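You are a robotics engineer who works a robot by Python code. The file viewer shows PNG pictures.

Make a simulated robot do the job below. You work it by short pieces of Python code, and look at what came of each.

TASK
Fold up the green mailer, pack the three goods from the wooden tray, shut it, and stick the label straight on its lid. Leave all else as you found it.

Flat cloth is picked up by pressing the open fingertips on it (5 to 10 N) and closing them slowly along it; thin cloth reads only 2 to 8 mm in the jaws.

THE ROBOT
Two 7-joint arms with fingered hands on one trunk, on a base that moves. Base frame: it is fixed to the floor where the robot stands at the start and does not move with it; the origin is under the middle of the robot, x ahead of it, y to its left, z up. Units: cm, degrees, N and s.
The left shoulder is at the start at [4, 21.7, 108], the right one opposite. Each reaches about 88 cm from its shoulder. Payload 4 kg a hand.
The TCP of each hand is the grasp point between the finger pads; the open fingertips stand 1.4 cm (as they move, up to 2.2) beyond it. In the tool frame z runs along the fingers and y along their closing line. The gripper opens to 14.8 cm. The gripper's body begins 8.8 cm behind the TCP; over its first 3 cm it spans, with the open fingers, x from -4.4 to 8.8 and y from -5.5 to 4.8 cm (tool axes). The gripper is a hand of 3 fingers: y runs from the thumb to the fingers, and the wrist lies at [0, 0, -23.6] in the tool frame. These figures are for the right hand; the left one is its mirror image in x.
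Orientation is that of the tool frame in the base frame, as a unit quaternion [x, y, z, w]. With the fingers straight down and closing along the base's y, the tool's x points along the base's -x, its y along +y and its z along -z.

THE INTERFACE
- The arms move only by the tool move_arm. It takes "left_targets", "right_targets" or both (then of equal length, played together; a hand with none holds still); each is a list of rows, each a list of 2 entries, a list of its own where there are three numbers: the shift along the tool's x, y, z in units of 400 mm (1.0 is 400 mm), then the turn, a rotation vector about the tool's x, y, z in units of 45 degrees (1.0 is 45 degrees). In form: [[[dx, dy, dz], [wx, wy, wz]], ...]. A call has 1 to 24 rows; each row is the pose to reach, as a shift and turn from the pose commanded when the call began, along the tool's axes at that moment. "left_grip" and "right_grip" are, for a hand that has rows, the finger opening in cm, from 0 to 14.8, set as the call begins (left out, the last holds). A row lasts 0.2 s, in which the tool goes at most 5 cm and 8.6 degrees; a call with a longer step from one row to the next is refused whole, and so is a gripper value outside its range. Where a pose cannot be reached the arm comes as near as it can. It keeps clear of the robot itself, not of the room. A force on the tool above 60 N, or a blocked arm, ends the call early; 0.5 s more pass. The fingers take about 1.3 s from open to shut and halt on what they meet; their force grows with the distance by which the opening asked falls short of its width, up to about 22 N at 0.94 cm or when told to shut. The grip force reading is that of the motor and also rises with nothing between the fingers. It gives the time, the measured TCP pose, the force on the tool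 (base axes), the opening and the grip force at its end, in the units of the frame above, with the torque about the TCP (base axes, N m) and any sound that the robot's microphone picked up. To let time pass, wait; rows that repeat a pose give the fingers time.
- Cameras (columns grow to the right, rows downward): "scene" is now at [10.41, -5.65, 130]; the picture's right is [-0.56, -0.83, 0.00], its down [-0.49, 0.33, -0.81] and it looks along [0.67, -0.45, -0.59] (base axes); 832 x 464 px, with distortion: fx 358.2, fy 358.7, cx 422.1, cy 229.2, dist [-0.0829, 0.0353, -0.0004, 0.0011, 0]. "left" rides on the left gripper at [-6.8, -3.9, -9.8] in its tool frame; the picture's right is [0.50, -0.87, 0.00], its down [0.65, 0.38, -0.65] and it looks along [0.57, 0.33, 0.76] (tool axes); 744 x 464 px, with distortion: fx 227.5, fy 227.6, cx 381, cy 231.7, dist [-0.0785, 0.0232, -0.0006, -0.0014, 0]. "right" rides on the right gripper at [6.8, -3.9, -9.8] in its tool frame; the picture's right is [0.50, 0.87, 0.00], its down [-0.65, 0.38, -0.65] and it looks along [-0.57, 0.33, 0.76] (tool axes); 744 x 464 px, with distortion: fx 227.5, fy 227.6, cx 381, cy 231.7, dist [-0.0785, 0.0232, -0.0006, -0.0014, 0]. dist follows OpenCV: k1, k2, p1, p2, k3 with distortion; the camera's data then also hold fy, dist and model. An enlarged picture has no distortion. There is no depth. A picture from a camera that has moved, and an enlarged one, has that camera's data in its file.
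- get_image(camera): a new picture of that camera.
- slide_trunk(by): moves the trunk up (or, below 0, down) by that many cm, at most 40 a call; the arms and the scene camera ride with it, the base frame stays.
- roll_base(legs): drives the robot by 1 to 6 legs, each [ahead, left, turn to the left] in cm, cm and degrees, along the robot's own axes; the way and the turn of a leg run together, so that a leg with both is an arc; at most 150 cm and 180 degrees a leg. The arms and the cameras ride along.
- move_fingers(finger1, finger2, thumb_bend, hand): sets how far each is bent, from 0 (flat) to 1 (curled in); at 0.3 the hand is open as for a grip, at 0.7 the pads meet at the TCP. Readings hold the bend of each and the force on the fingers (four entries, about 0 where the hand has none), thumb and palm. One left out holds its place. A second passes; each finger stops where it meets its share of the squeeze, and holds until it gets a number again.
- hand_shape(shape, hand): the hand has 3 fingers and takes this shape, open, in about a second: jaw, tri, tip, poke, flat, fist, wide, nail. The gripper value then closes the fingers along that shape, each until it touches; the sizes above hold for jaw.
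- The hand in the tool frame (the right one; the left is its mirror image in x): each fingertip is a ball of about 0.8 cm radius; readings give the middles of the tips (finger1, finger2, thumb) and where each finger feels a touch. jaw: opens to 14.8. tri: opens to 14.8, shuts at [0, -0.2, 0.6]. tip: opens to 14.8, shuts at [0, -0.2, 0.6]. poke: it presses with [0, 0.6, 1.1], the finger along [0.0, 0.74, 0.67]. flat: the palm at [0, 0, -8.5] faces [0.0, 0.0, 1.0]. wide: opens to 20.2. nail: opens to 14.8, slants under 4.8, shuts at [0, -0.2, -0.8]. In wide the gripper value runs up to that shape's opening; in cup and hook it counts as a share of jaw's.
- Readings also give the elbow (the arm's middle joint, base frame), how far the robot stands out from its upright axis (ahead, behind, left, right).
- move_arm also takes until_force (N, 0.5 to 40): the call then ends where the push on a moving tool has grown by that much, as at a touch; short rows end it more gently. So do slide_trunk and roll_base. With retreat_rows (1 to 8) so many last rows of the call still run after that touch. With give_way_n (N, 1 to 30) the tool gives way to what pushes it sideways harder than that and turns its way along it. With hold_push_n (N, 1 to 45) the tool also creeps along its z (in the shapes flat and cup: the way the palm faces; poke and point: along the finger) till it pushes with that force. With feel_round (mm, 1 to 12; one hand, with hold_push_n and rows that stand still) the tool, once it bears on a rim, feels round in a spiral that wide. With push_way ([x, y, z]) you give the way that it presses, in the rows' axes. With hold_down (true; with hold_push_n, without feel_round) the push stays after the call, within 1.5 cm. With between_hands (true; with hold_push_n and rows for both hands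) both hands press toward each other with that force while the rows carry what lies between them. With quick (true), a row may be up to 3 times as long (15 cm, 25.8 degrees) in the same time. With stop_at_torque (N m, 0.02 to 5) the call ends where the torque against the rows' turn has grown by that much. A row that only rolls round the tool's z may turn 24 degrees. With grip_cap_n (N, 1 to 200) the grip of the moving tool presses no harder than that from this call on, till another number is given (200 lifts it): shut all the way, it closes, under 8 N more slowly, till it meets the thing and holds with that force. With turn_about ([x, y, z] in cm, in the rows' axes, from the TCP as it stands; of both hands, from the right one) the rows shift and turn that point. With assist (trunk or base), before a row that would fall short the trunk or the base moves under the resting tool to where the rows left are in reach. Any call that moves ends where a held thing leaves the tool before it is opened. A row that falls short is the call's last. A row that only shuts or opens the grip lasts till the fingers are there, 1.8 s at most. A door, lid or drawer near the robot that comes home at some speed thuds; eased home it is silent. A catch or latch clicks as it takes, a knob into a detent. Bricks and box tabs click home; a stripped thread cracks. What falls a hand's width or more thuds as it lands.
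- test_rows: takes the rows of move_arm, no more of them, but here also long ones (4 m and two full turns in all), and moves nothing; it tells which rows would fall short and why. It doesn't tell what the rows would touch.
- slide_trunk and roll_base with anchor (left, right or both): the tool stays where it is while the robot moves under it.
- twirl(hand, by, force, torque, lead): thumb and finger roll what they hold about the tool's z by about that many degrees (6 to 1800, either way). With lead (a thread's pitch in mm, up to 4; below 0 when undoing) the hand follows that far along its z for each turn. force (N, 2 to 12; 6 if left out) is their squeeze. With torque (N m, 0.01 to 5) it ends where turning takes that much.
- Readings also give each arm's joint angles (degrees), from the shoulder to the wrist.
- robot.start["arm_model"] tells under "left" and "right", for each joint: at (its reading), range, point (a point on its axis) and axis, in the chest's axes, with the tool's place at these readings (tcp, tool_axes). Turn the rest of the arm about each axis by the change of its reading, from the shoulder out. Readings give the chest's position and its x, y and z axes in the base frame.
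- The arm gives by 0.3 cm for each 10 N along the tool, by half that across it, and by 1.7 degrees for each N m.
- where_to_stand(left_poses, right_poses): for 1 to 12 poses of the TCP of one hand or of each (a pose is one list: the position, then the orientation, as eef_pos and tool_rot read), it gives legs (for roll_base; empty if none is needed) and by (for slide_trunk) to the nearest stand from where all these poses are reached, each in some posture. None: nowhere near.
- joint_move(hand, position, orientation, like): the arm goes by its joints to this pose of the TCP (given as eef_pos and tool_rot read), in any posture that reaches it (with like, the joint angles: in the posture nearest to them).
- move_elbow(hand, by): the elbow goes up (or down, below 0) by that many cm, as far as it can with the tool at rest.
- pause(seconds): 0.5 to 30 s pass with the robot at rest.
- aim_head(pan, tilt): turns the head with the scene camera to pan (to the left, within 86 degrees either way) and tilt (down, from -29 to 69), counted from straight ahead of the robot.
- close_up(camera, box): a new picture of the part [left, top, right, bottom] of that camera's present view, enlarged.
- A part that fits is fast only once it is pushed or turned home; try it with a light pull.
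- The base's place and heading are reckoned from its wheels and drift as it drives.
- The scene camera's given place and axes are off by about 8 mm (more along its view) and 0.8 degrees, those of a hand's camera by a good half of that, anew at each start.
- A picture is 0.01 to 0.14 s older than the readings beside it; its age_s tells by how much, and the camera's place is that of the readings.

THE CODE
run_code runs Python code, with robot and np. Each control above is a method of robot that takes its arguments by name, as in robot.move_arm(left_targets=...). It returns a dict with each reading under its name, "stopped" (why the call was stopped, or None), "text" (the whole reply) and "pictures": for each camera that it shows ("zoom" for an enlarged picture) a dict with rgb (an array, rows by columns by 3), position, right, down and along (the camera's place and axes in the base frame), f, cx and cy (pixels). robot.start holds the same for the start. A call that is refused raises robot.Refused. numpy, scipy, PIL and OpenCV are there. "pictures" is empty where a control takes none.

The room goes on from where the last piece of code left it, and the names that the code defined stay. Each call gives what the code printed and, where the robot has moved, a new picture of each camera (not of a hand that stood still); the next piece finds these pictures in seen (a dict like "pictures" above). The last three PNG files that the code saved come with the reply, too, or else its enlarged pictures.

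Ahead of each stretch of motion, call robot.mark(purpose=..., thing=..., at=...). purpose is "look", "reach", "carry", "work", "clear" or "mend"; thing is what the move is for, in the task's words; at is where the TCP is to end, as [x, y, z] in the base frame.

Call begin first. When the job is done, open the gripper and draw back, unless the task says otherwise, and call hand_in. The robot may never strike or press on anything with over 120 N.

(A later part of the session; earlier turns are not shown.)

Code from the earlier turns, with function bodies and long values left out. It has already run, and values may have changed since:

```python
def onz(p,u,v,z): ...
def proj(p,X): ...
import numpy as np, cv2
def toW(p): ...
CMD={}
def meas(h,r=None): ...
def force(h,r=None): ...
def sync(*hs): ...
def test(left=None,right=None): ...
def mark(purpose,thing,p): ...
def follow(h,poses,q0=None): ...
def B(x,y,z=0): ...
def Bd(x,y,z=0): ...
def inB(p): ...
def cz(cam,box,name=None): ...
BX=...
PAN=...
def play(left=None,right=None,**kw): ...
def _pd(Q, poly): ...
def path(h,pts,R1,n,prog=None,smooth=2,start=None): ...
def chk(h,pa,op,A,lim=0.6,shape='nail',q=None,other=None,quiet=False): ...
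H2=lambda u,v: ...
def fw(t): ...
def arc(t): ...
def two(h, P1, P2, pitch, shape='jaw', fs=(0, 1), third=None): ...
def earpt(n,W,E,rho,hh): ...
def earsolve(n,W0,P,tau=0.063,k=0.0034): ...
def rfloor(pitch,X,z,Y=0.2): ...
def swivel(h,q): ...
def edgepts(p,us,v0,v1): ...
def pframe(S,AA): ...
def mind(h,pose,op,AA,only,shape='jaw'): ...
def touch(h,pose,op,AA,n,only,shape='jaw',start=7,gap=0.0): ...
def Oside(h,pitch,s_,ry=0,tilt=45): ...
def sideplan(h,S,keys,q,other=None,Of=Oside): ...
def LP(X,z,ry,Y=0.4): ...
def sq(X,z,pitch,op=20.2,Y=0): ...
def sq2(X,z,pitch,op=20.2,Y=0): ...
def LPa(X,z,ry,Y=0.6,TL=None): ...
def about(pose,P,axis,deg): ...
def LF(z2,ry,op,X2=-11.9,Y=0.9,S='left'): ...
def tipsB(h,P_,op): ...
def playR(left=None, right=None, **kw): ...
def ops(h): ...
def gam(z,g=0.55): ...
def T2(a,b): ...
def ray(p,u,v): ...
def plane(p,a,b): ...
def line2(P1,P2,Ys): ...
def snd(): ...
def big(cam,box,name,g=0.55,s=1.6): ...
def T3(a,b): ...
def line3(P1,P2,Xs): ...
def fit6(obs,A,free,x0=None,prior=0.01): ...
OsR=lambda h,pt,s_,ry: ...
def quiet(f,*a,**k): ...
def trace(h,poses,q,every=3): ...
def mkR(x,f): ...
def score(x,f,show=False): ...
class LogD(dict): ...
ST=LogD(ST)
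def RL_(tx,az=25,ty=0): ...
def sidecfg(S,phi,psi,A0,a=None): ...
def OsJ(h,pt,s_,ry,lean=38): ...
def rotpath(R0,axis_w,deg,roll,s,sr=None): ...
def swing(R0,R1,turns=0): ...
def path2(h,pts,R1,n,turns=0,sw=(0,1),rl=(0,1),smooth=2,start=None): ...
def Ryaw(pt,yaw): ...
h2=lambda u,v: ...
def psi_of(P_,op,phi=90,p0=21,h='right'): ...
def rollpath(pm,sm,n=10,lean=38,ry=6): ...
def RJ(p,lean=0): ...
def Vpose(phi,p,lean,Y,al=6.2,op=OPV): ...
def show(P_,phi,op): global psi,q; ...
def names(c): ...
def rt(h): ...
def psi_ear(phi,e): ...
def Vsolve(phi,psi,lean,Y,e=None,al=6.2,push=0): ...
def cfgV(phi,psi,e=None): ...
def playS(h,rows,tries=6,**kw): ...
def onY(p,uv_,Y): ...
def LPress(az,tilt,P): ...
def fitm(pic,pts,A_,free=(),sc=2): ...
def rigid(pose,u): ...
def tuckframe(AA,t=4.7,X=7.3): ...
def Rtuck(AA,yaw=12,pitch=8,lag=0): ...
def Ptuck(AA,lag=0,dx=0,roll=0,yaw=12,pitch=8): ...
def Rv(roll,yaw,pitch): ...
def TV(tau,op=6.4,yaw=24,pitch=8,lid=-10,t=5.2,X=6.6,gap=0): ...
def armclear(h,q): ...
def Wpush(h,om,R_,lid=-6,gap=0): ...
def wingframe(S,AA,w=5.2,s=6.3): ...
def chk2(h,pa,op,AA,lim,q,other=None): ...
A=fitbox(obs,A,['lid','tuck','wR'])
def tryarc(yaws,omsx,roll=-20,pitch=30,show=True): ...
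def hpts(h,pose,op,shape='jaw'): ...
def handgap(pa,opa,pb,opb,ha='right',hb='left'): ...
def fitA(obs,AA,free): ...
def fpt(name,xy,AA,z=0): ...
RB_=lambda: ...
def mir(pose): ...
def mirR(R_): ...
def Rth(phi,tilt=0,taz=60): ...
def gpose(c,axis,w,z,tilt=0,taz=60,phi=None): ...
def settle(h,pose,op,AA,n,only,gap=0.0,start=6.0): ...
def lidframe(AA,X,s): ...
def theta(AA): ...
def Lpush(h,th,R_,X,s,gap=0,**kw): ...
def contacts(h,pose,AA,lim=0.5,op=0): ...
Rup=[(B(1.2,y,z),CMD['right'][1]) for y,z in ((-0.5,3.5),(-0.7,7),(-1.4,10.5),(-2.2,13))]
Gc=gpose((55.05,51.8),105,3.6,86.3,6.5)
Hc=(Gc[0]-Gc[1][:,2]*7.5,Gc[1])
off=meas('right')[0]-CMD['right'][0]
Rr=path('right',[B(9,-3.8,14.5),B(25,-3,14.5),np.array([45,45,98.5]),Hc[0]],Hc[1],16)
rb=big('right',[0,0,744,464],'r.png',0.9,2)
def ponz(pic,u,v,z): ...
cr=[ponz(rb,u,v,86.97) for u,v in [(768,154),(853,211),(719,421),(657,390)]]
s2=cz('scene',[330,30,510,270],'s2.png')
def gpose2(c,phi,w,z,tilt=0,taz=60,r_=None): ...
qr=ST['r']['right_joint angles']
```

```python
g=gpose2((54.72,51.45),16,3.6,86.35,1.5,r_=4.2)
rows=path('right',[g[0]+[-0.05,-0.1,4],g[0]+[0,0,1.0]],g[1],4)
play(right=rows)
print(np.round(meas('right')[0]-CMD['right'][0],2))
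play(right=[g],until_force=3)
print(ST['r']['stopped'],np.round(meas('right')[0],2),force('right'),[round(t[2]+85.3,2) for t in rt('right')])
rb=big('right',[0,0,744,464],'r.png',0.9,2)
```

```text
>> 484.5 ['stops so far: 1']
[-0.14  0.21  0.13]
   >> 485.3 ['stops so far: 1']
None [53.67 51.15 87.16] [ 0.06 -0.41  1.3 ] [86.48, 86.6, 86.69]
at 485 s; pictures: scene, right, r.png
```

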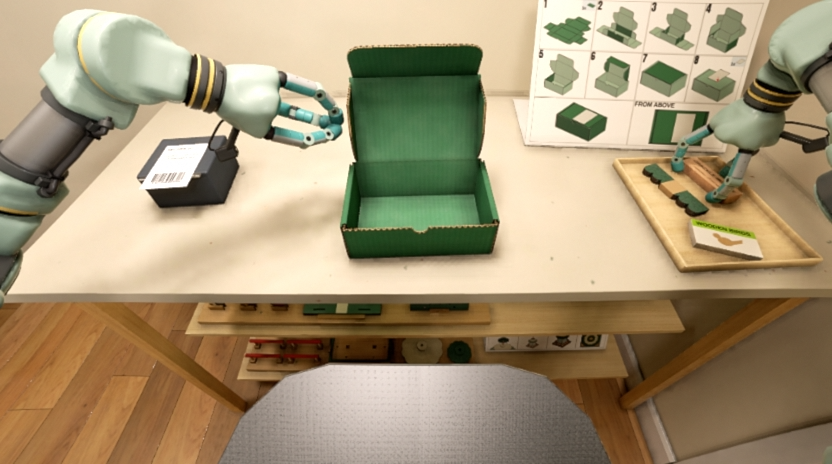

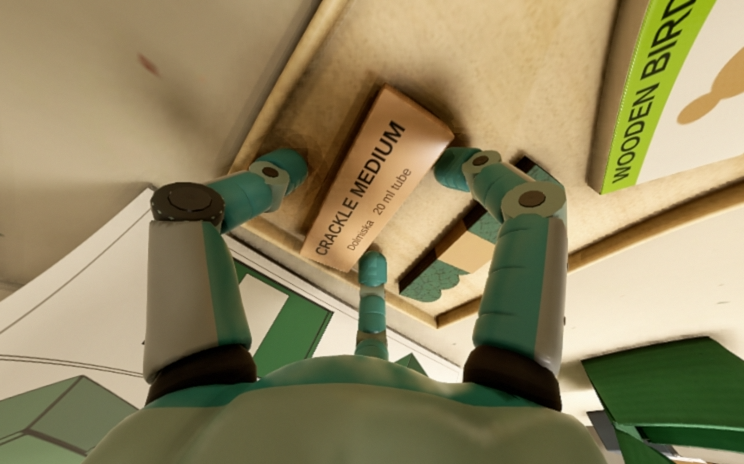

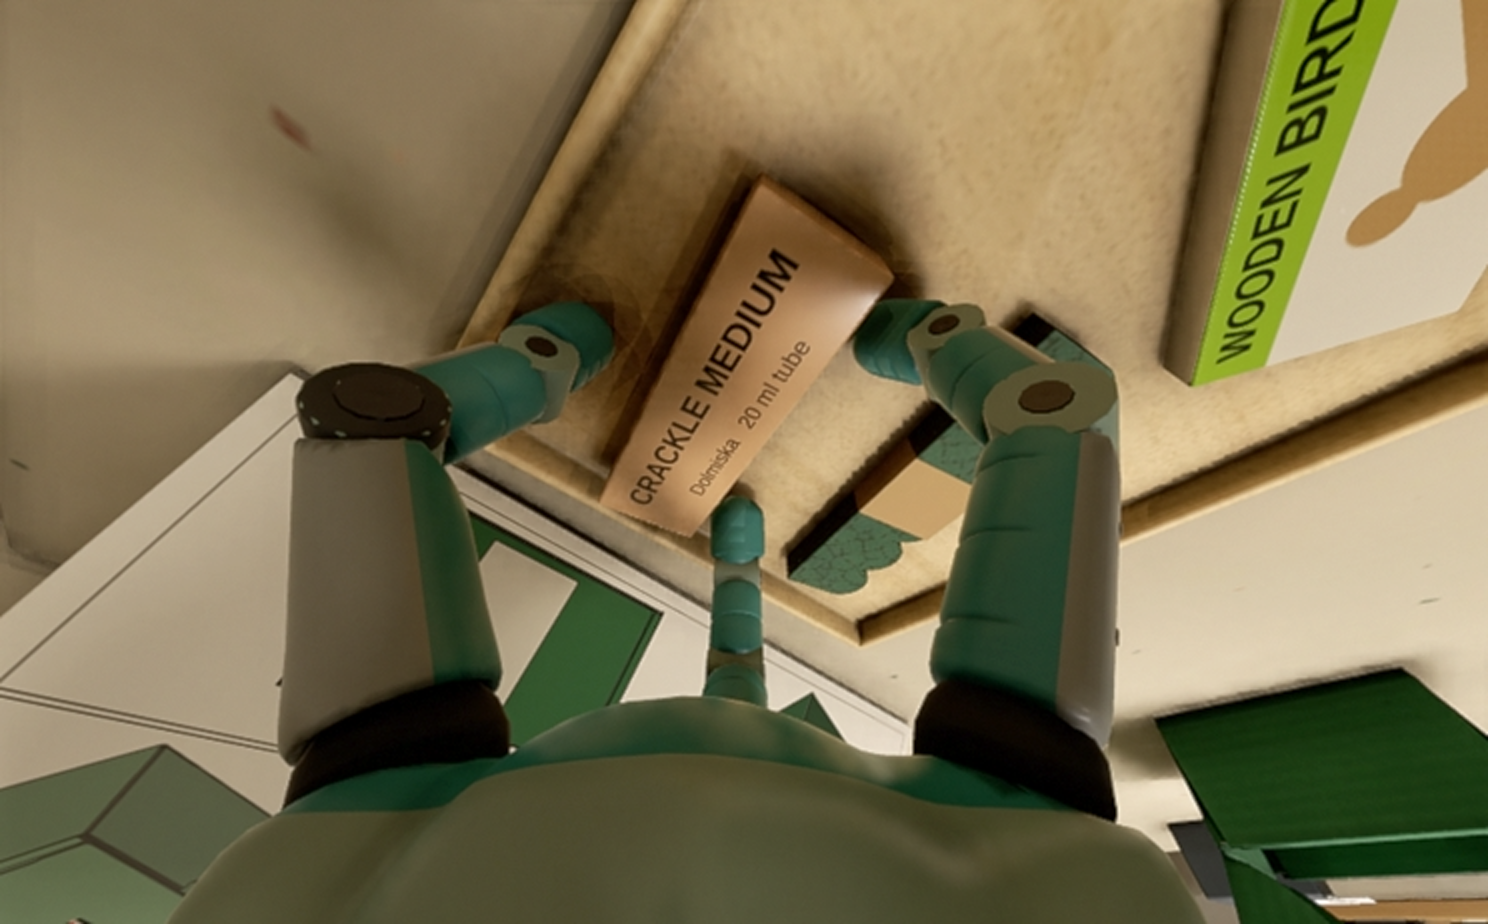

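```python
g2=(g[0]+[0.05,0,-0.2],g[1])
play(right=[g2,g2,g2],right_grip=0,grip_cap_n=8)
r=ST['r']; print(r['stopped'],r['right_opening'],r['right_gripper_force'],r['right_finger forces'],r['right_bend'],force('right'),r['right_fingertips'])
rb=big('right',[0,0,744,464],'r.png',0.9,2)
```

```text
>> 486.6 ['stops so far: 1']
None 5.02 0.0 [3.5, 1.1, 0.0, 0.1, 1.7, 0.1] [0.53, 0.57, 0.58] [ 0.51 -0.86  3.  ] [[3.61, 1.99, 0.67], [-2.87, 1.69, 0.66], [-0.01, -3.11, 0.57]]
at 487 s; pictures: scene, right, r.png
```

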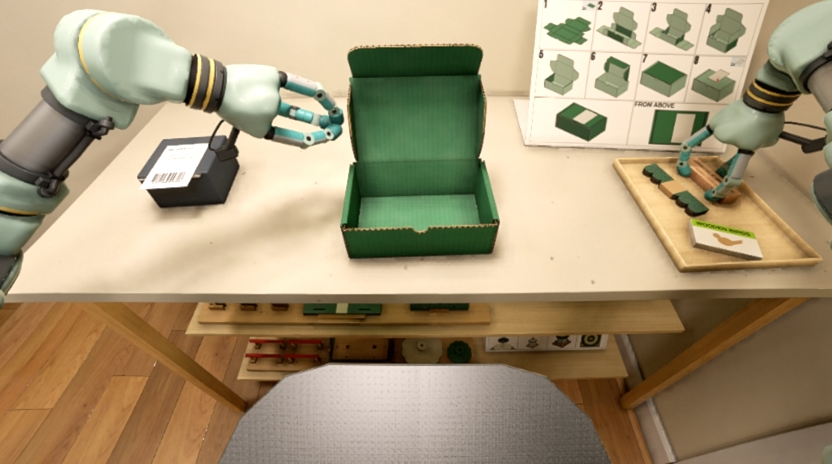

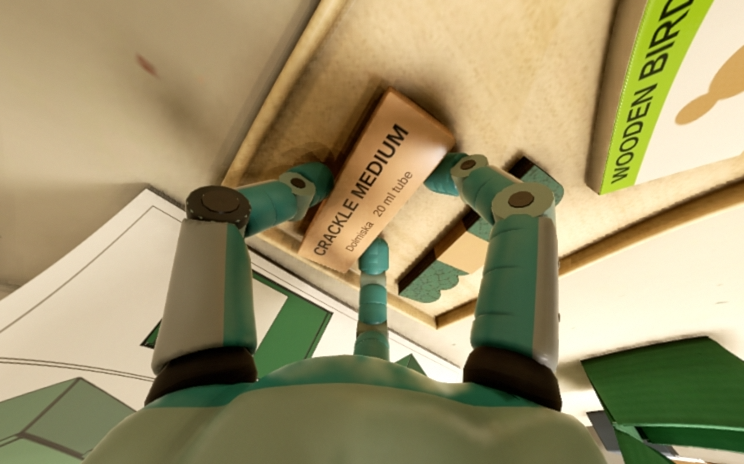

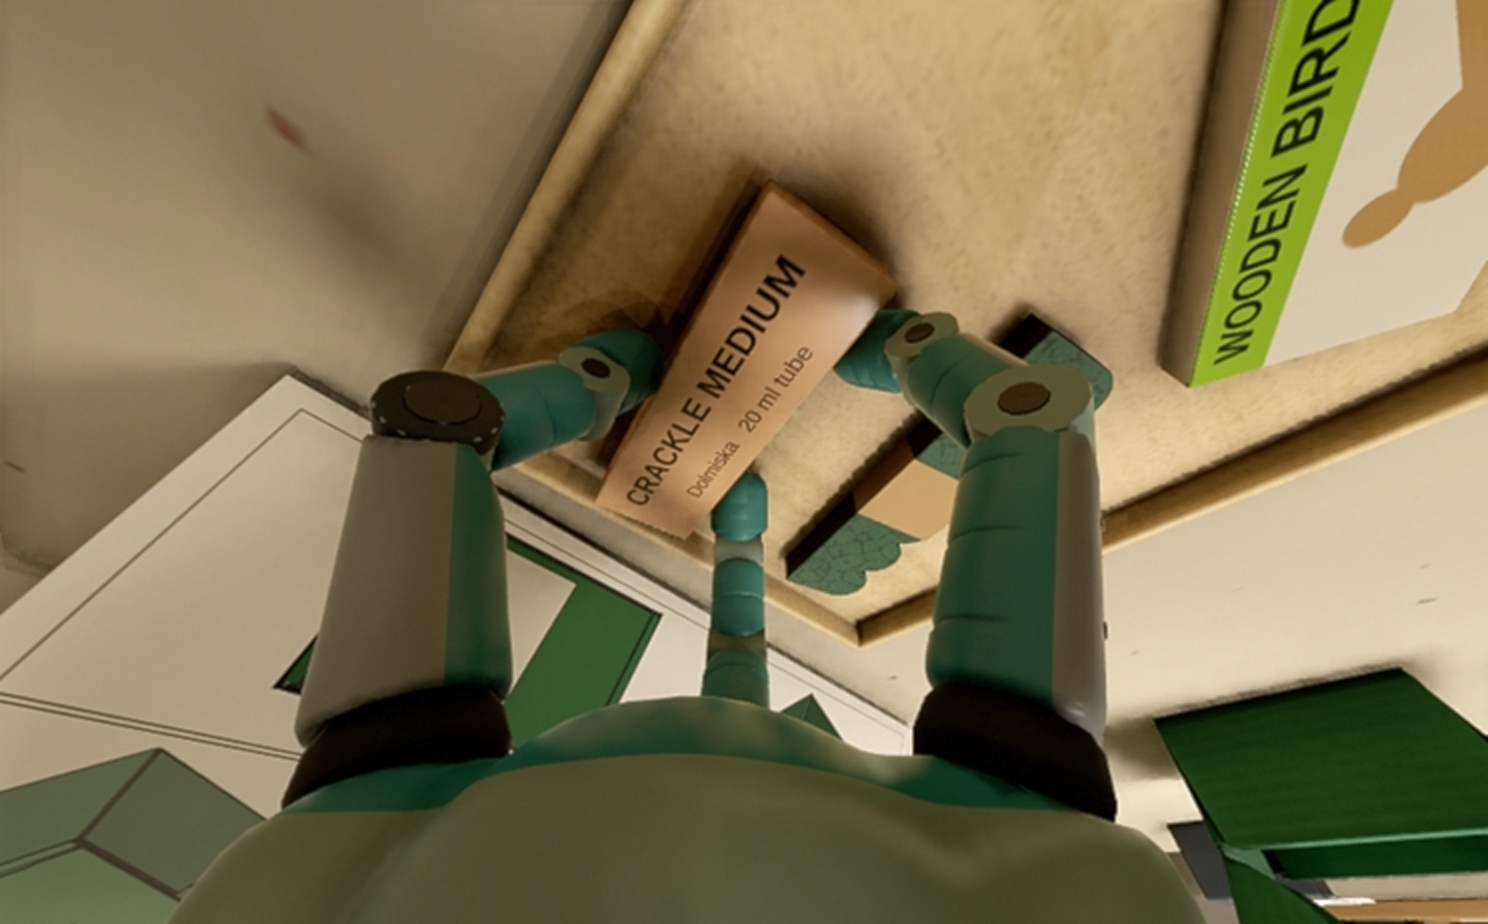

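```python
g3=(g2[0]+[0,0,0.3],g[1])
play(right=[g3,g3,g3],right_grip=0,grip_cap_n=10)
r=ST['r']; print(r['stopped'],r['right_opening'],r['right_gripper_force'],r['right_finger forces'],r['right_bend'],force('right'),r['right_fingertips'],[round(t[2]+85.3,2) for t in rt('right')])
print(r['text'])
```

```text
>> 487.8 ['stops so far: 1']
None 4.43 9.9 [4.6, 5.9, 0.0, 0.0, 10.6, 0.0] [0.61, 0.62, 0.57] [-0.74 -0.32 -0.3 ] [[2.22, 1.64, 0.34], [-1.86, 1.51, 0.33], [-0.01, -3.11, 0.57]] [86.8, 86.88, 86.7]
t: 487.8
left_eef_pos: [67.91, -42.2, 100.78]
left_tool_rot: [0.852, -0.255, 0.366, 0.273]
left_ft_force: [0.0, 0.9, -0.2]
left_mean force: [0.08, 0.0, -0.2]
left_moment: [0.02, 0.02, 0.02]
left_opening: 0.02
left_gripper_force: 21.6
left_shape: wide
left_bend: [0.7, 0.7, 0.7]
left_finger forces: [0.1, 0.1, 0.0, 0.1, 0.0, 0.0]
left_fingertips: [[-0.46, 0.62, 0.74], [0.68, 0.41, 0.6], [0.03, -0.43, 0.55]]
left_joint angles: [69.0, 47.7, -46.2, 110.1, -113.7, 78.3, 84.4]
left_elbow: [38.13, -10.53, 100.82]
right_eef_pos: [79.21, -107.4, 87.21]
right_tool_rot: [-0.192, 0.981, -0.008, 0.011]
right_ft_force: [-0.4, 0.7, -0.3]
right_mean force: [0.03, -0.16, -0.01]
right_moment: [0.01, -0.01, 0.0]
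right_opening: 4.43
right_gripper_force: 9.9
right_shape: wide
right_bend: [0.61, 0.62, 0.57]
right_finger forces: [4.6, 5.9, 0.0, 0.0, 10.6, 0.0]
right_fingertips: [[2.22, 1.64, 0.34], [-1.86, 1.51, 0.33], [-0.01, -3.11, 0.57]]
right_touch: [[2.22, 0.98, 0.36], [-1.83, 1.05, 0.46], [0.06, -2.6, 0.6]]
right_joint angles: [86.8, 42.6, -66.8, 32.0, 111.0, -119.9, -78.1]
right_elbow: [50.83, -101.28, 107.74]
right joints allow a turn about the tool's z of: [250.0, -90.0]
trunk travel left (down, up): [-25.1, 25.5]
robot x, y, heading: [13.84, -60.28, 5.8]
stands out: [65.3, 27.6, 55.2, 61.5]
chest position: [14.4, -60.34, 108.22]
chest axes: [[0.9948, 0.1022, -0.0049], [-0.1022, 0.9948, 0.0006], [0.0049, -0.0001, 1.0]]
head pan, tilt: [0.0, 47.9]
stops so far: 1
at 488 s; pictures: scene, right
```

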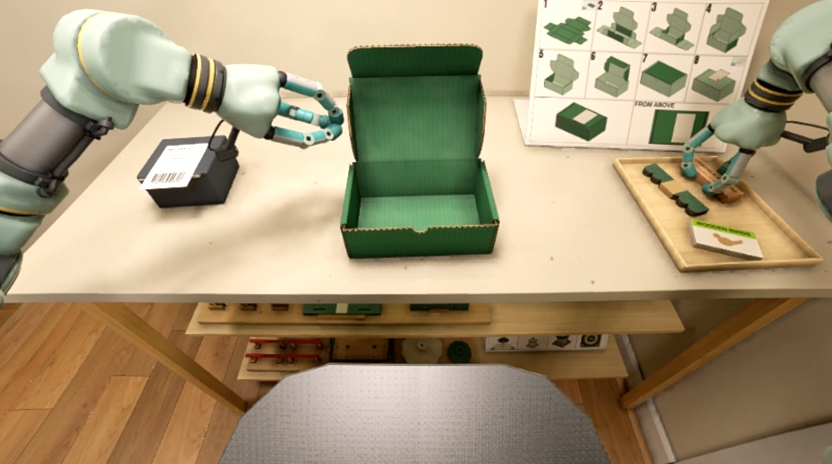

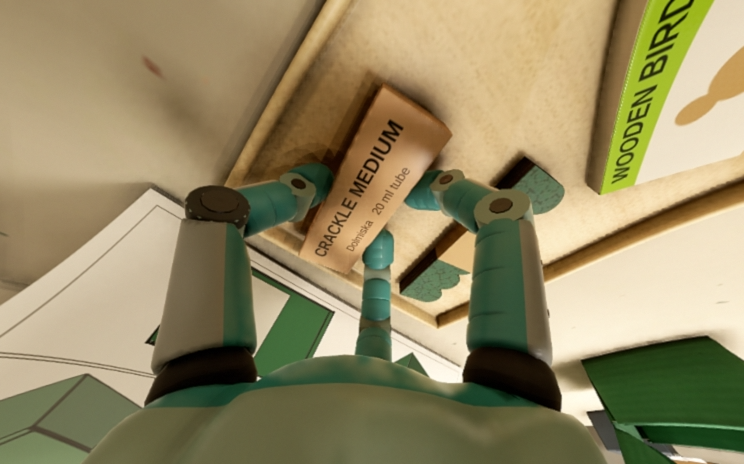

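```python
for nm,xy,uv in [('F',(-11.05,-14.1),(267,379)),('F',(11.05,-14.1),(566,372))]:
    print(PAN['F'][:4]); break
print([np.round(np.ravel(proj(s2,B(*p))),0) for p in [(-10.9,-7.0,-0.3),(10.9,-7.0,-0.3),(-9.85,6.7,0),(9.85,6.7,0)]],'seen (281,439) (551,430) (304,323) (519,318)')
def objpts(pose,cl,dims):
    # corner/edge points of a held box: cl centre in tool frame, dims along tool x,y,z
    g=np.array([[a,b,c] for a in np.linspace(-.5,.5,7) for b in (-.5,0,.5) for c in (-.5,.5)])*dims+cl
    return np.array([inB(pose[0]+pose[1]@p) for p in g])
def objgap(P_,AA):
    out={}
    # walls, wings as simple slabs
    def slab(lo,hi):
        d=np.maximum(np.maximum(np.array(lo)-P_,P_-np.array(hi)),0); return round(float(np.linalg.norm(d,axis=1).min()),1)
    out['sR']=slab((9.85,-7,0),(11.1,7,7.6)); out['sL']=slab((-11.1,-7,0),(-9.85,7,7.6))
    out['F']=slab((-11,-7.5,0),(11,-6.7,7.5)); out['B']=slab((-11,6.7,0),(11,7.7,7.5))
    out['wR']=slab((9.2,3.0,8),(10,12,20)); out['wL']=slab((-10,3.0,8),(-9.2,12,20))
    return {k:v for k,v in out.items() if v<1.6}
a_=BX['a']
Rpl=Rth(a_,0)
clc=np.array([0.15,-0.8,1.05]); dimc=np.array([11.1,3.6,1.65])
Pl=(B(3.3,0.35,1.9),Rpl)
cur=CMD['right']
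up=[(cur[0]+[-0.1*k,-0.15*k,z],cur[1]) for k,z in ((0,1.0),(1,3),(3,6))]
Cr=path('right',[np.array([47,45,98.]),B(24,-4,13.5),B(11,-4.6,13),B(4.0,-3.0,12.6),B(3.3,0.3,10.8),B(3.3,0.35,7),B(3.3,0.35,3.2)],Rpl,21,start=up[-1],prog=None)
qr=ST['r']['right_joint angles']
for b in up+Cr+[Pl]:
    qr,e2=follow('right',[b],qr)
    print(np.round(inB(b[0]),1),round(float(e2),1),round(float(armclear('right',qr))),contacts('right',b,A,1.3,4.8),objgap(objpts(b,clc,dimc),A))
print('open',contacts('right',Pl,A,1.5,6.5),np.round(qr))
```

```text
[(0, -13.0), (0.8, -13.3), (1.1, -14.02), (10.6, -14.02)]
[array([282., 444.]), array([550., 434.]), array([306., 324.]), array([515., 318.])] seen (281,439) (551,430) (304,323) (519,318)
[53.9  7.5  2.7] 0.0 24 {'f1>tray': (-0.8, 'tip'), 'f2>tray': (-0.8, 'tip'), 'f3>tray': (-0.8, 'tip')} {}
[53.8  7.3  4.7] 0.0 25 {'f1>tray': (1.05, 'tip'), 'f2>tray': (1.15, 'tip'), 'f3>tray': (1.19, 'tip')} {}
[53.6  7.   7.7] 0.0 26 {} {}
[52.   5.8  8.9] 0.0 26 {} {}
[50.2  4.3 10.2] 0.0 27 {} {}
[47.9  2.8 11.5] 0.0 28 {} {}
[45.2  1.5 12.4] 0.0 29 {} {}
[42.2  0.5 12.8] 0.0 30 {} {}
[39.  -0.3 13. ] 0.0 30 {} {}
[35.8 -1.1 13.1] 0.0 31 {} {}
[32.6 -1.9 13.2] 0.0 31 {} {}
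[29.4 -2.7 13.3] 0.0 32 {} {}
[26.2 -3.4 13.4] 0.0 32 {} {}
[22.9 -3.9 13.4] 0.0 32 {} {}
[19.6 -4.2 13.3] 0.0 32 {} {}
[16.4 -4.3 13.2] 0.0 32 {} {}
[13.1 -4.3 13.1] 0.0 32 {} {}
[ 9.8 -4.1 12.9] 0.0 32 {} {}
[ 6.9 -3.3 12.6] 0.0 32 {} {'wR': 0.8}
[ 4.7 -2.  11.7] 0.0 32 {} {}
[ 3.6 -0.6 10. ] 0.0 30 {} {'F': 0.7}
[3.3 0.2 7.5] 0.0 29 {} {'F': 1.1, 'B': 1.1}
[3.3 0.3 5.2] 0.0 28 {'f3>sR': (1.26, 'mid'), 'f3>aR': (0.65, 'mid'), 'f3>bR': (0.65, 'mid')} {'F': 1.3, 'B': 0.9}
[3.3 0.3 3.2] 0.0 26 {'f1>F': (1.28, 'mid'), 'f2>B': (0.67, 'mid'), 'f2>lid': (0.67, 'mid'), 'f3>eFR': (1.13, 'mid'), 'f3>eBR': (0.84, 'mid'), 'f3>sR': (0.37, 'mid'), 'f3>aR': (-0.27, 'mid'), 'f3>bR': (-0.27, 'mid')} {'F': 1.3, 'B': 0.9}
[3.3 0.3 1.9] 0.0 26 {'f1>base': (0.5, 'tip'), 'f2>base': (0.5, 'tip'), 'f3>base': (0.5, 'tip'), 'f1>F': (1.08, 'mid'), 'f2>B': (0.54, 'mid'), 'f2>lid': (0.91, 'mid'), 'f3>eFR': (0.54, 'mid'), 'f3>eBR': (0.22, 'mid'), 'f3>sR': (0.35, 'mid'), 'f3>aR': (0.03, 'prox'), 'f3>bR': (-0.3, 'mid'), 'f1>table': (0.85, 'tip'), 'f2>table': (0.85, 'tip'), 'f3>table': (0.85, 'tip')} {'F': 1.3, 'B': 0.9}
open {'f1>base': (0.5, 'tip'), 'f2>base': (0.5, 'tip'), 'f3>base': (0.5, 'tip'), 'f1>F': (0.71, 'mid'), 'f2>B': (0.17, 'mid'), 'f2>lid': (0.48, 'mid'), 'f3>eFR': (0.31, 'mid'), 'f3>eBR': (-0.11, 'mid'), 'f3>sR': (-0.1, 'mid'), 'f3>aR': (-0.34, 'prox'), 'f3>bR': (-0.75, 'mid'), 'f1>table': (0.85, 'tip'), 'f2>table': (0.85, 'tip'), 'f3>table': (0.85, 'tip')} [  94.   17.  -92.   90.  129. -109.   16.]
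at 488 s; pictures: none, as the robot has not moved
```

```python
Pl=(B(1.7,0.1,1.9),Rpl)
Cr=path('right',[np.array([47,45,98.]),B(24,-4,13.5),B(9,-5.0,13.5),B(2.4,-3.4,13.2),B(1.7,0.1,11.5)],Rpl,18,start=up[-1])
Dn=[(B(1.7,0.1,z),Rpl) for z in (9.5,7,4.8,3.0)]
for b in Cr[-6:]+Dn+[Pl]:
    print(np.round(inB(b[0]),1),contacts('right',b,A,1.2,4.8),objgap(objpts(b,clc,dimc),A))
print('open',contacts('right',Pl,A,1.0,5.8))
mark('carry','crackle medium carton into the green mailer',Pl[0])
play(right=up)
r=ST['r']; print(r['stopped'],r['right_opening'],r['right_gripper_force'],force('right'))
if r['stopped'] is None and r['right_opening']>3.5:
    playR(right=Cr)
    r=ST['r']; print(r['stopped'],r['right_opening'],r['right_gripper_force'],force('right'),np.round(inB(meas('right')[0]),2))
    rb=big('right',[0,0,744,464],'r.png',0.8,2)
```

```text
[13.3 -4.7 13.5] {} {}
[ 9.8 -4.6 13.5] {} {}
[ 6.5 -4.1 13.3] {} {}
[ 3.9 -3.  12.9] {} {}
[ 2.4 -1.5 12.3] {} {}
[ 1.7  0.1 11.5] {} {}
[1.7 0.1 9.5] {} {'F': 1.1, 'B': 1.2}
[1.7 0.1 7. ] {} {'F': 1.1, 'B': 1.2}
[1.7 0.1 4.8] {} {'F': 1.1, 'B': 1.2}
[1.7 0.1 3. ] {'f1>F': (0.91, 'mid'), 'f2>B': (0.9, 'mid'), 'f2>lid': (0.9, 'mid')} {'F': 1.1, 'B': 1.2}
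[1.7 0.1 1.9] {'f1>base': (0.5, 'tip'), 'f2>base': (0.5, 'tip'), 'f3>base': (0.5, 'tip'), 'f1>F': (0.83, 'mid'), 'f2>B': (0.79, 'mid'), 'f2>lid': (1.13, 'mid'), 'f1>table': (0.85, 'tip'), 'f2>table': (0.85, 'tip'), 'f3>table': (0.85, 'tip')} {'F': 1.1, 'B': 1.2}
open {'f1>base': (0.5, 'tip'), 'f2>base': (0.5, 'tip'), 'f3>base': (0.5, 'tip'), 'f1>F': (0.6, 'mid'), 'f2>B': (0.56, 'mid'), 'f2>lid': (0.87, 'mid'), 'f1>table': (0.85, 'tip'), 'f2>table': (0.85, 'tip'), 'f3>table': (0.85, 'tip')}
   >> 489.0 ['stops so far: 1']
None 4.49 9.5 [-0.15  0.52 -0.6 ]
   >> 493.6 ['stops so far: 1']
None 4.35 9.8 [-0.01 -0.1  -1.3 ] [ 1.55  0.08 11.48]
at 494 s; pictures: scene, right, r.png
```

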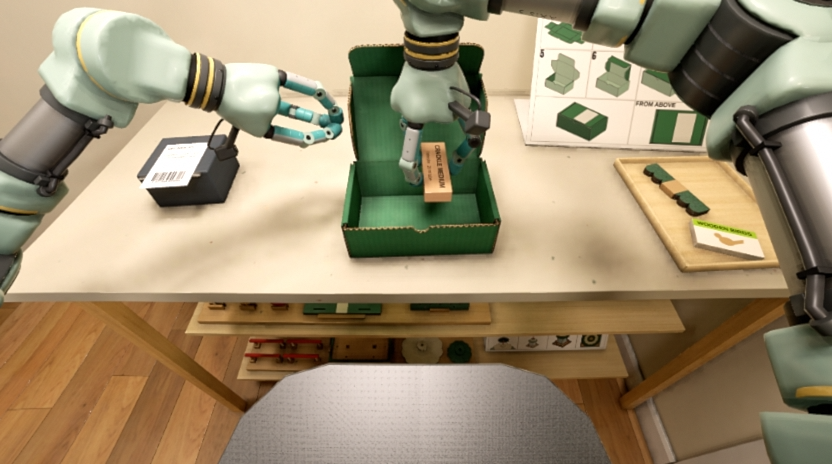

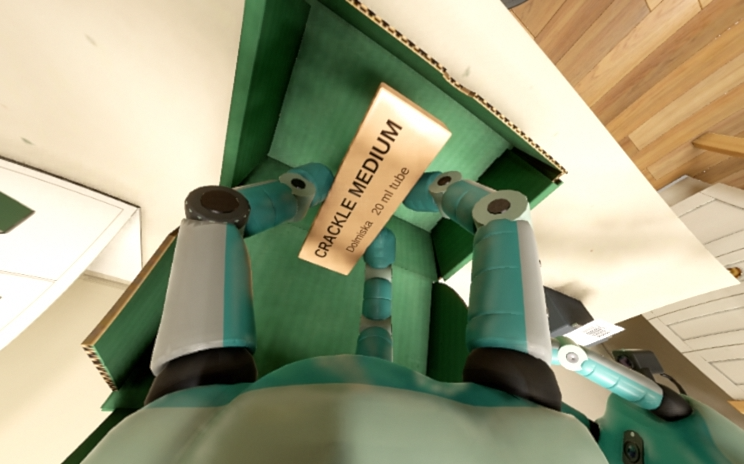

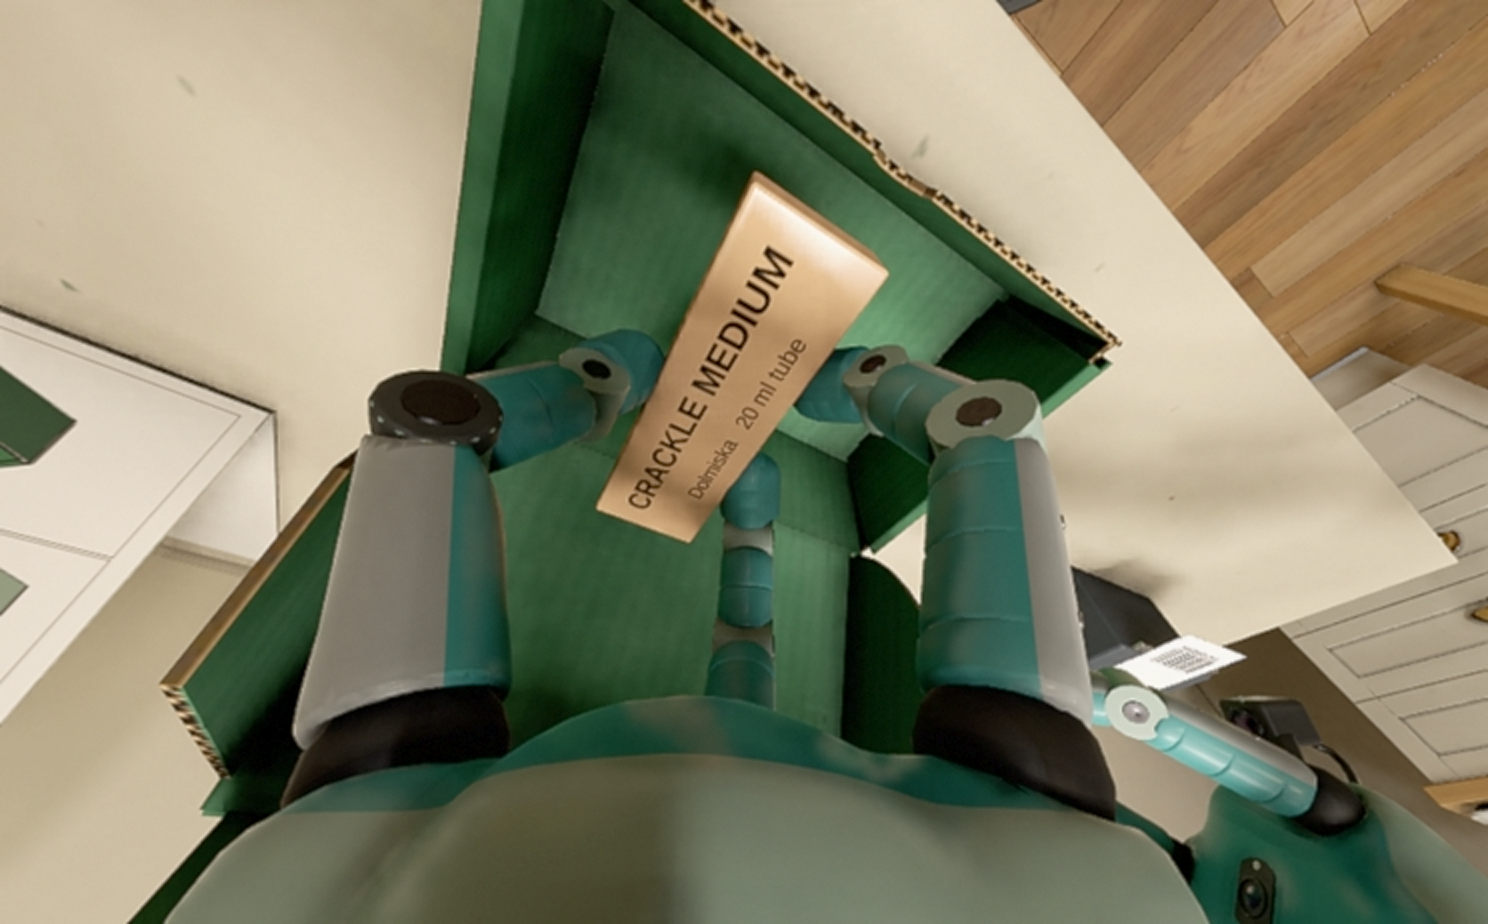

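```python
def pB(pic,u,v,z): return np.round(inB(onz(pic,*h2(u,v),85.3+z)),2)
print('floor',[pB(rb,u,v,0).tolist() for u,v in [(617,3),(538,315),(1003,298),(848,463)]])
print('F top',[pB(rb,u,v,7.4).tolist() for u,v in [(695,3),(1118,343),(905,180)]])
zt=inB(meas('right')[0])[2]-0.24
print('carton',[pB(rb,u,v,zt).tolist() for u,v in [(756,176),(887,272),(691,542),(597,509)]])
```

```text
floor [[10.43, -6.32, 0.0], [10.36, 6.51, 0.0], [-9.8, -6.27, 0.0], [-9.99, 6.47, 0.0]]
F top [[7.09, -7.32, 7.4], [-9.63, -7.39, 7.4], [0.48, -7.2, 7.4]]
carton [[4.44, -5.54, 11.24], [0.82, -5.47, 11.24], [0.57, 5.98, 11.24], [4.28, 5.97, 11.24]]
at 494 s; pictures: none, as the robot has not moved
```

```python
Dn=[(B(1.8,0.08,z),Rpl) for z in (9.3,6.8,4.5,2.8)]
play(right=Dn)
play(right=[(B(1.8,0.08,z),Rpl) for z in (2.2,1.7)],until_force=2.0)
r=ST['r']; print(r['stopped'],r['right_opening'],force('right'),np.round(inB(meas('right')[0]),2))
m1=cz('scene',[330,30,510,270],'m1.png')
```

```text
>> 494.9 ['stops so far: 1']
   >> 495.9 ['stops so far: 1']
None 4.37 [-0.31 -0.07 -0.4 ] [1.89 0.14 1.72]
at 496 s; pictures: scene, right, m1.png
```

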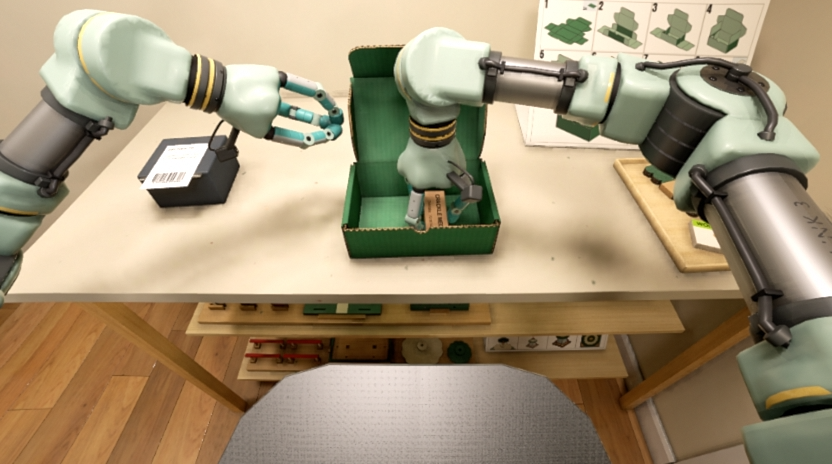

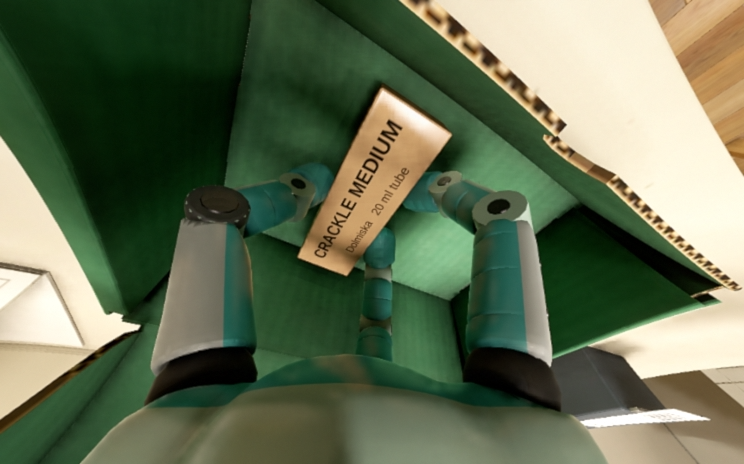

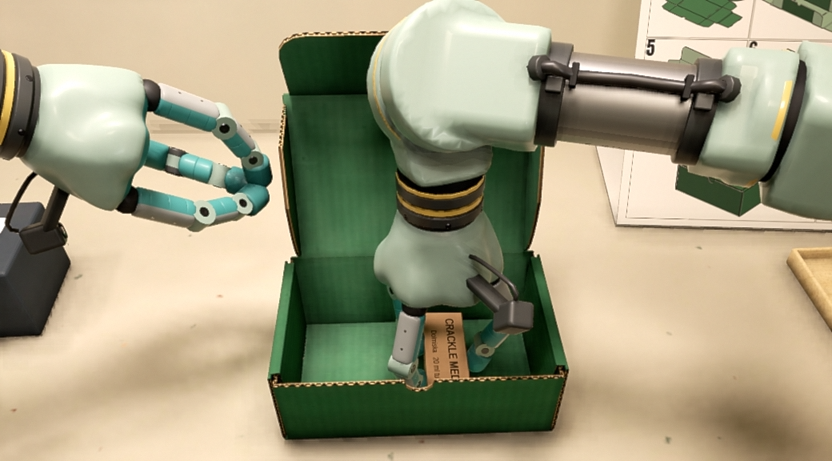

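```python
rb=big('right',[0,0,744,464],'r.png',0.7,2)
for X in (2.3,2.6,2.9): print(X,contacts('right',(B(X,0.1,1.75),Rpl),A,0.9,5.6))
for az in (-90,90):
  for X,Y in ((-2.4,0.5),(-2.8,0.7),(-3.2,0.7)):
    Y=Y if az<0 else -Y
    print(az,X,Y,{k:v for k,v in contacts('right',(B(X,Y,1.7),Rth(a_+az)),A,0.9,8.7).items() if 'base' not in k and 'table' not in k})
```

```text
2.3 {'f1>base': (0.35, 'tip'), 'f2>base': (0.35, 'tip'), 'f3>base': (0.35, 'tip'), 'f1>F': (0.63, 'mid'), 'f2>B': (0.59, 'mid'), 'f3>aR': (0.79, 'mid'), 'f3>bR': (0.47, 'mid'), 'f1>table': (0.7, 'tip'), 'f2>table': (0.7, 'tip'), 'f3>table': (0.7, 'tip')}
2.6 {'f1>base': (0.35, 'tip'), 'f2>base': (0.35, 'tip'), 'f3>base': (0.35, 'tip'), 'f1>F': (0.63, 'mid'), 'f2>B': (0.59, 'mid'), 'f3>eFR': (0.78, 'mid'), 'f3>eBR': (0.74, 'mid'), 'f3>sR': (0.82, 'mid'), 'f3>aR': (0.55, 'mid'), 'f3>bR': (0.17, 'mid'), 'f1>table': (0.7, 'tip'), 'f2>table': (0.7, 'tip'), 'f3>table': (0.7, 'tip')}
2.9 {'f1>base': (0.35, 'tip'), 'f2>base': (0.35, 'tip'), 'f3>base': (0.35, 'tip'), 'f1>F': (0.63, 'mid'), 'f2>B': (0.59, 'mid'), 'f3>eFR': (0.52, 'mid'), 'f3>eBR': (0.48, 'mid'), 'f3>sR': (0.52, 'mid'), 'f3>aR': (0.26, 'prox'), 'f3>bR': (-0.13, 'mid'), 'f1>table': (0.7, 'tip'), 'f2>table': (0.7, 'tip'), 'f3>table': (0.7, 'tip')}
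-90 -2.4 0.5 {'f3>F': (-0.47, 'mid'), 'f1>aL': (0.75, 'mid'), 'f1>bL': (0.59, 'mid')}
-90 -2.8 0.7 {'f3>F': (-0.27, 'mid'), 'f1>eBL': (0.54, 'mid'), 'f1>sL': (0.84, 'mid'), 'f1>aL': (0.39, 'mid'), 'f1>bL': (0.19, 'mid')}
-90 -3.2 0.7 {'f3>F': (-0.27, 'mid'), 'f1>eBL': (0.14, 'mid'), 'f1>sL': (0.44, 'mid'), 'f1>aL': (0.05, 'mid'), 'f1>bL': (-0.21, 'mid')}
90 -2.4 -0.5 {'f3>B': (-0.3, 'mid'), 'f3>lid': (0.04, 'mid'), 'f2>aL': (0.75, 'mid'), 'f2>bL': (0.59, 'mid')}
90 -2.8 -0.7 {'f3>B': (-0.1, 'mid'), 'f3>lid': (0.21, 'mid'), 'f2>eFL': (0.54, 'mid'), 'f2>sL': (0.84, 'mid'), 'f2>aL': (0.39, 'mid'), 'f2>bL': (0.19, 'mid')}
90 -3.2 -0.7 {'f3>B': (-0.1, 'mid'), 'f3>lid': (0.21, 'mid'), 'f2>eFL': (0.14, 'mid'), 'f2>sL': (0.44, 'mid'), 'f2>aL': (0.05, 'mid'), 'f2>bL': (-0.21, 'mid')}
at 496 s; pictures: r.png
```

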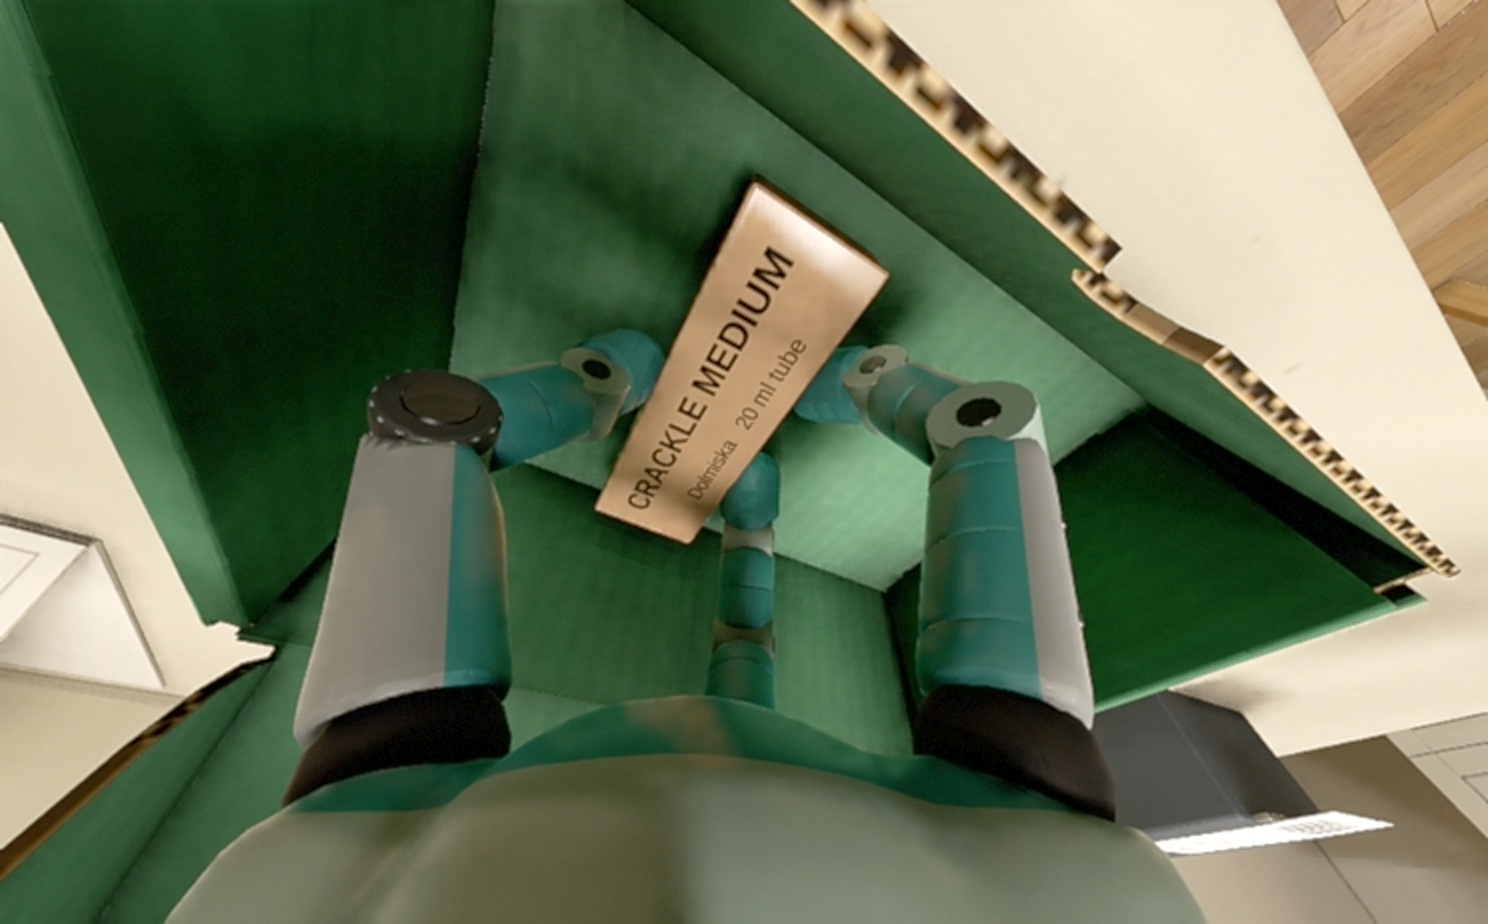

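```python
cur=CMD['right']
Pq=about(cur,B(0.85,0.1,0),Bd(0,1,0),-10)
Pq=(Pq[0]+Bd(1.75,0,0),Pq[1])
print(np.round(inB(Pq[0]),2),np.round(RB_().T@Pq[1][:,2],2),{k:v for k,v in contacts('right',Pq,A,0.9,5.7).items() if 'table' not in k})
out=[(Pq[0]+Bd(-0.2*k,0,k),Pq[1]) for k in (1.5,4,7)]
for o in out: print(contacts('right',o,A,0.9,5.7))
```

```text
[3.24 0.08 1.84] [ 0.17  0.   -0.98] {'f1>base': (0.13, 'tip'), 'f2>base': (0.13, 'tip'), 'f1>F': (0.55, 'mid'), 'f2>B': (0.54, 'mid'), 'f3>aR': (0.36, 'mid'), 'f3>bR': (0.36, 'mid')}
{'f1>F': (0.66, 'mid'), 'f2>B': (0.68, 'mid'), 'f2>lid': (0.71, 'mid')}
{}
{}
at 496 s; pictures: none, as the robot has not moved
```

```python
Pq=(Pq[0]+[0,0,0.08],Pq[1])
play(right=path('right',[Pq[0]],Pq[1],3),until_force=3)
r=ST['r']; print(r['stopped'],r['right_opening'],force('right'),np.round(inB(meas('right')[0]),2))
if r['stopped'] is None:
    mark('clear','crackle medium carton',B(1.8,-1,12))
    play(right=[Pq,Pq],right_grip=5.9)
    r=ST['r']; print(r['stopped'],r['right_opening'],r['right_bend'],r['right_finger forces'],force('right'))
rb=big('right',[0,0,744,464],'r.png',0.7,2)
```

```text
>> 497.0 ['stops so far: 1']
None 4.38 [-0.49  0.15 -0.6 ] [3.11 0.01 1.98]
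   >> 498.4 ['stops so far: 1']
None 5.81 [0.55, 0.55, 0.54] [0.0, 0.1, 0.0, 0.0, 0.1, 0.1] [ 0.58 -0.26  1.1 ]
at 498 s; pictures: scene, right, r.png
```

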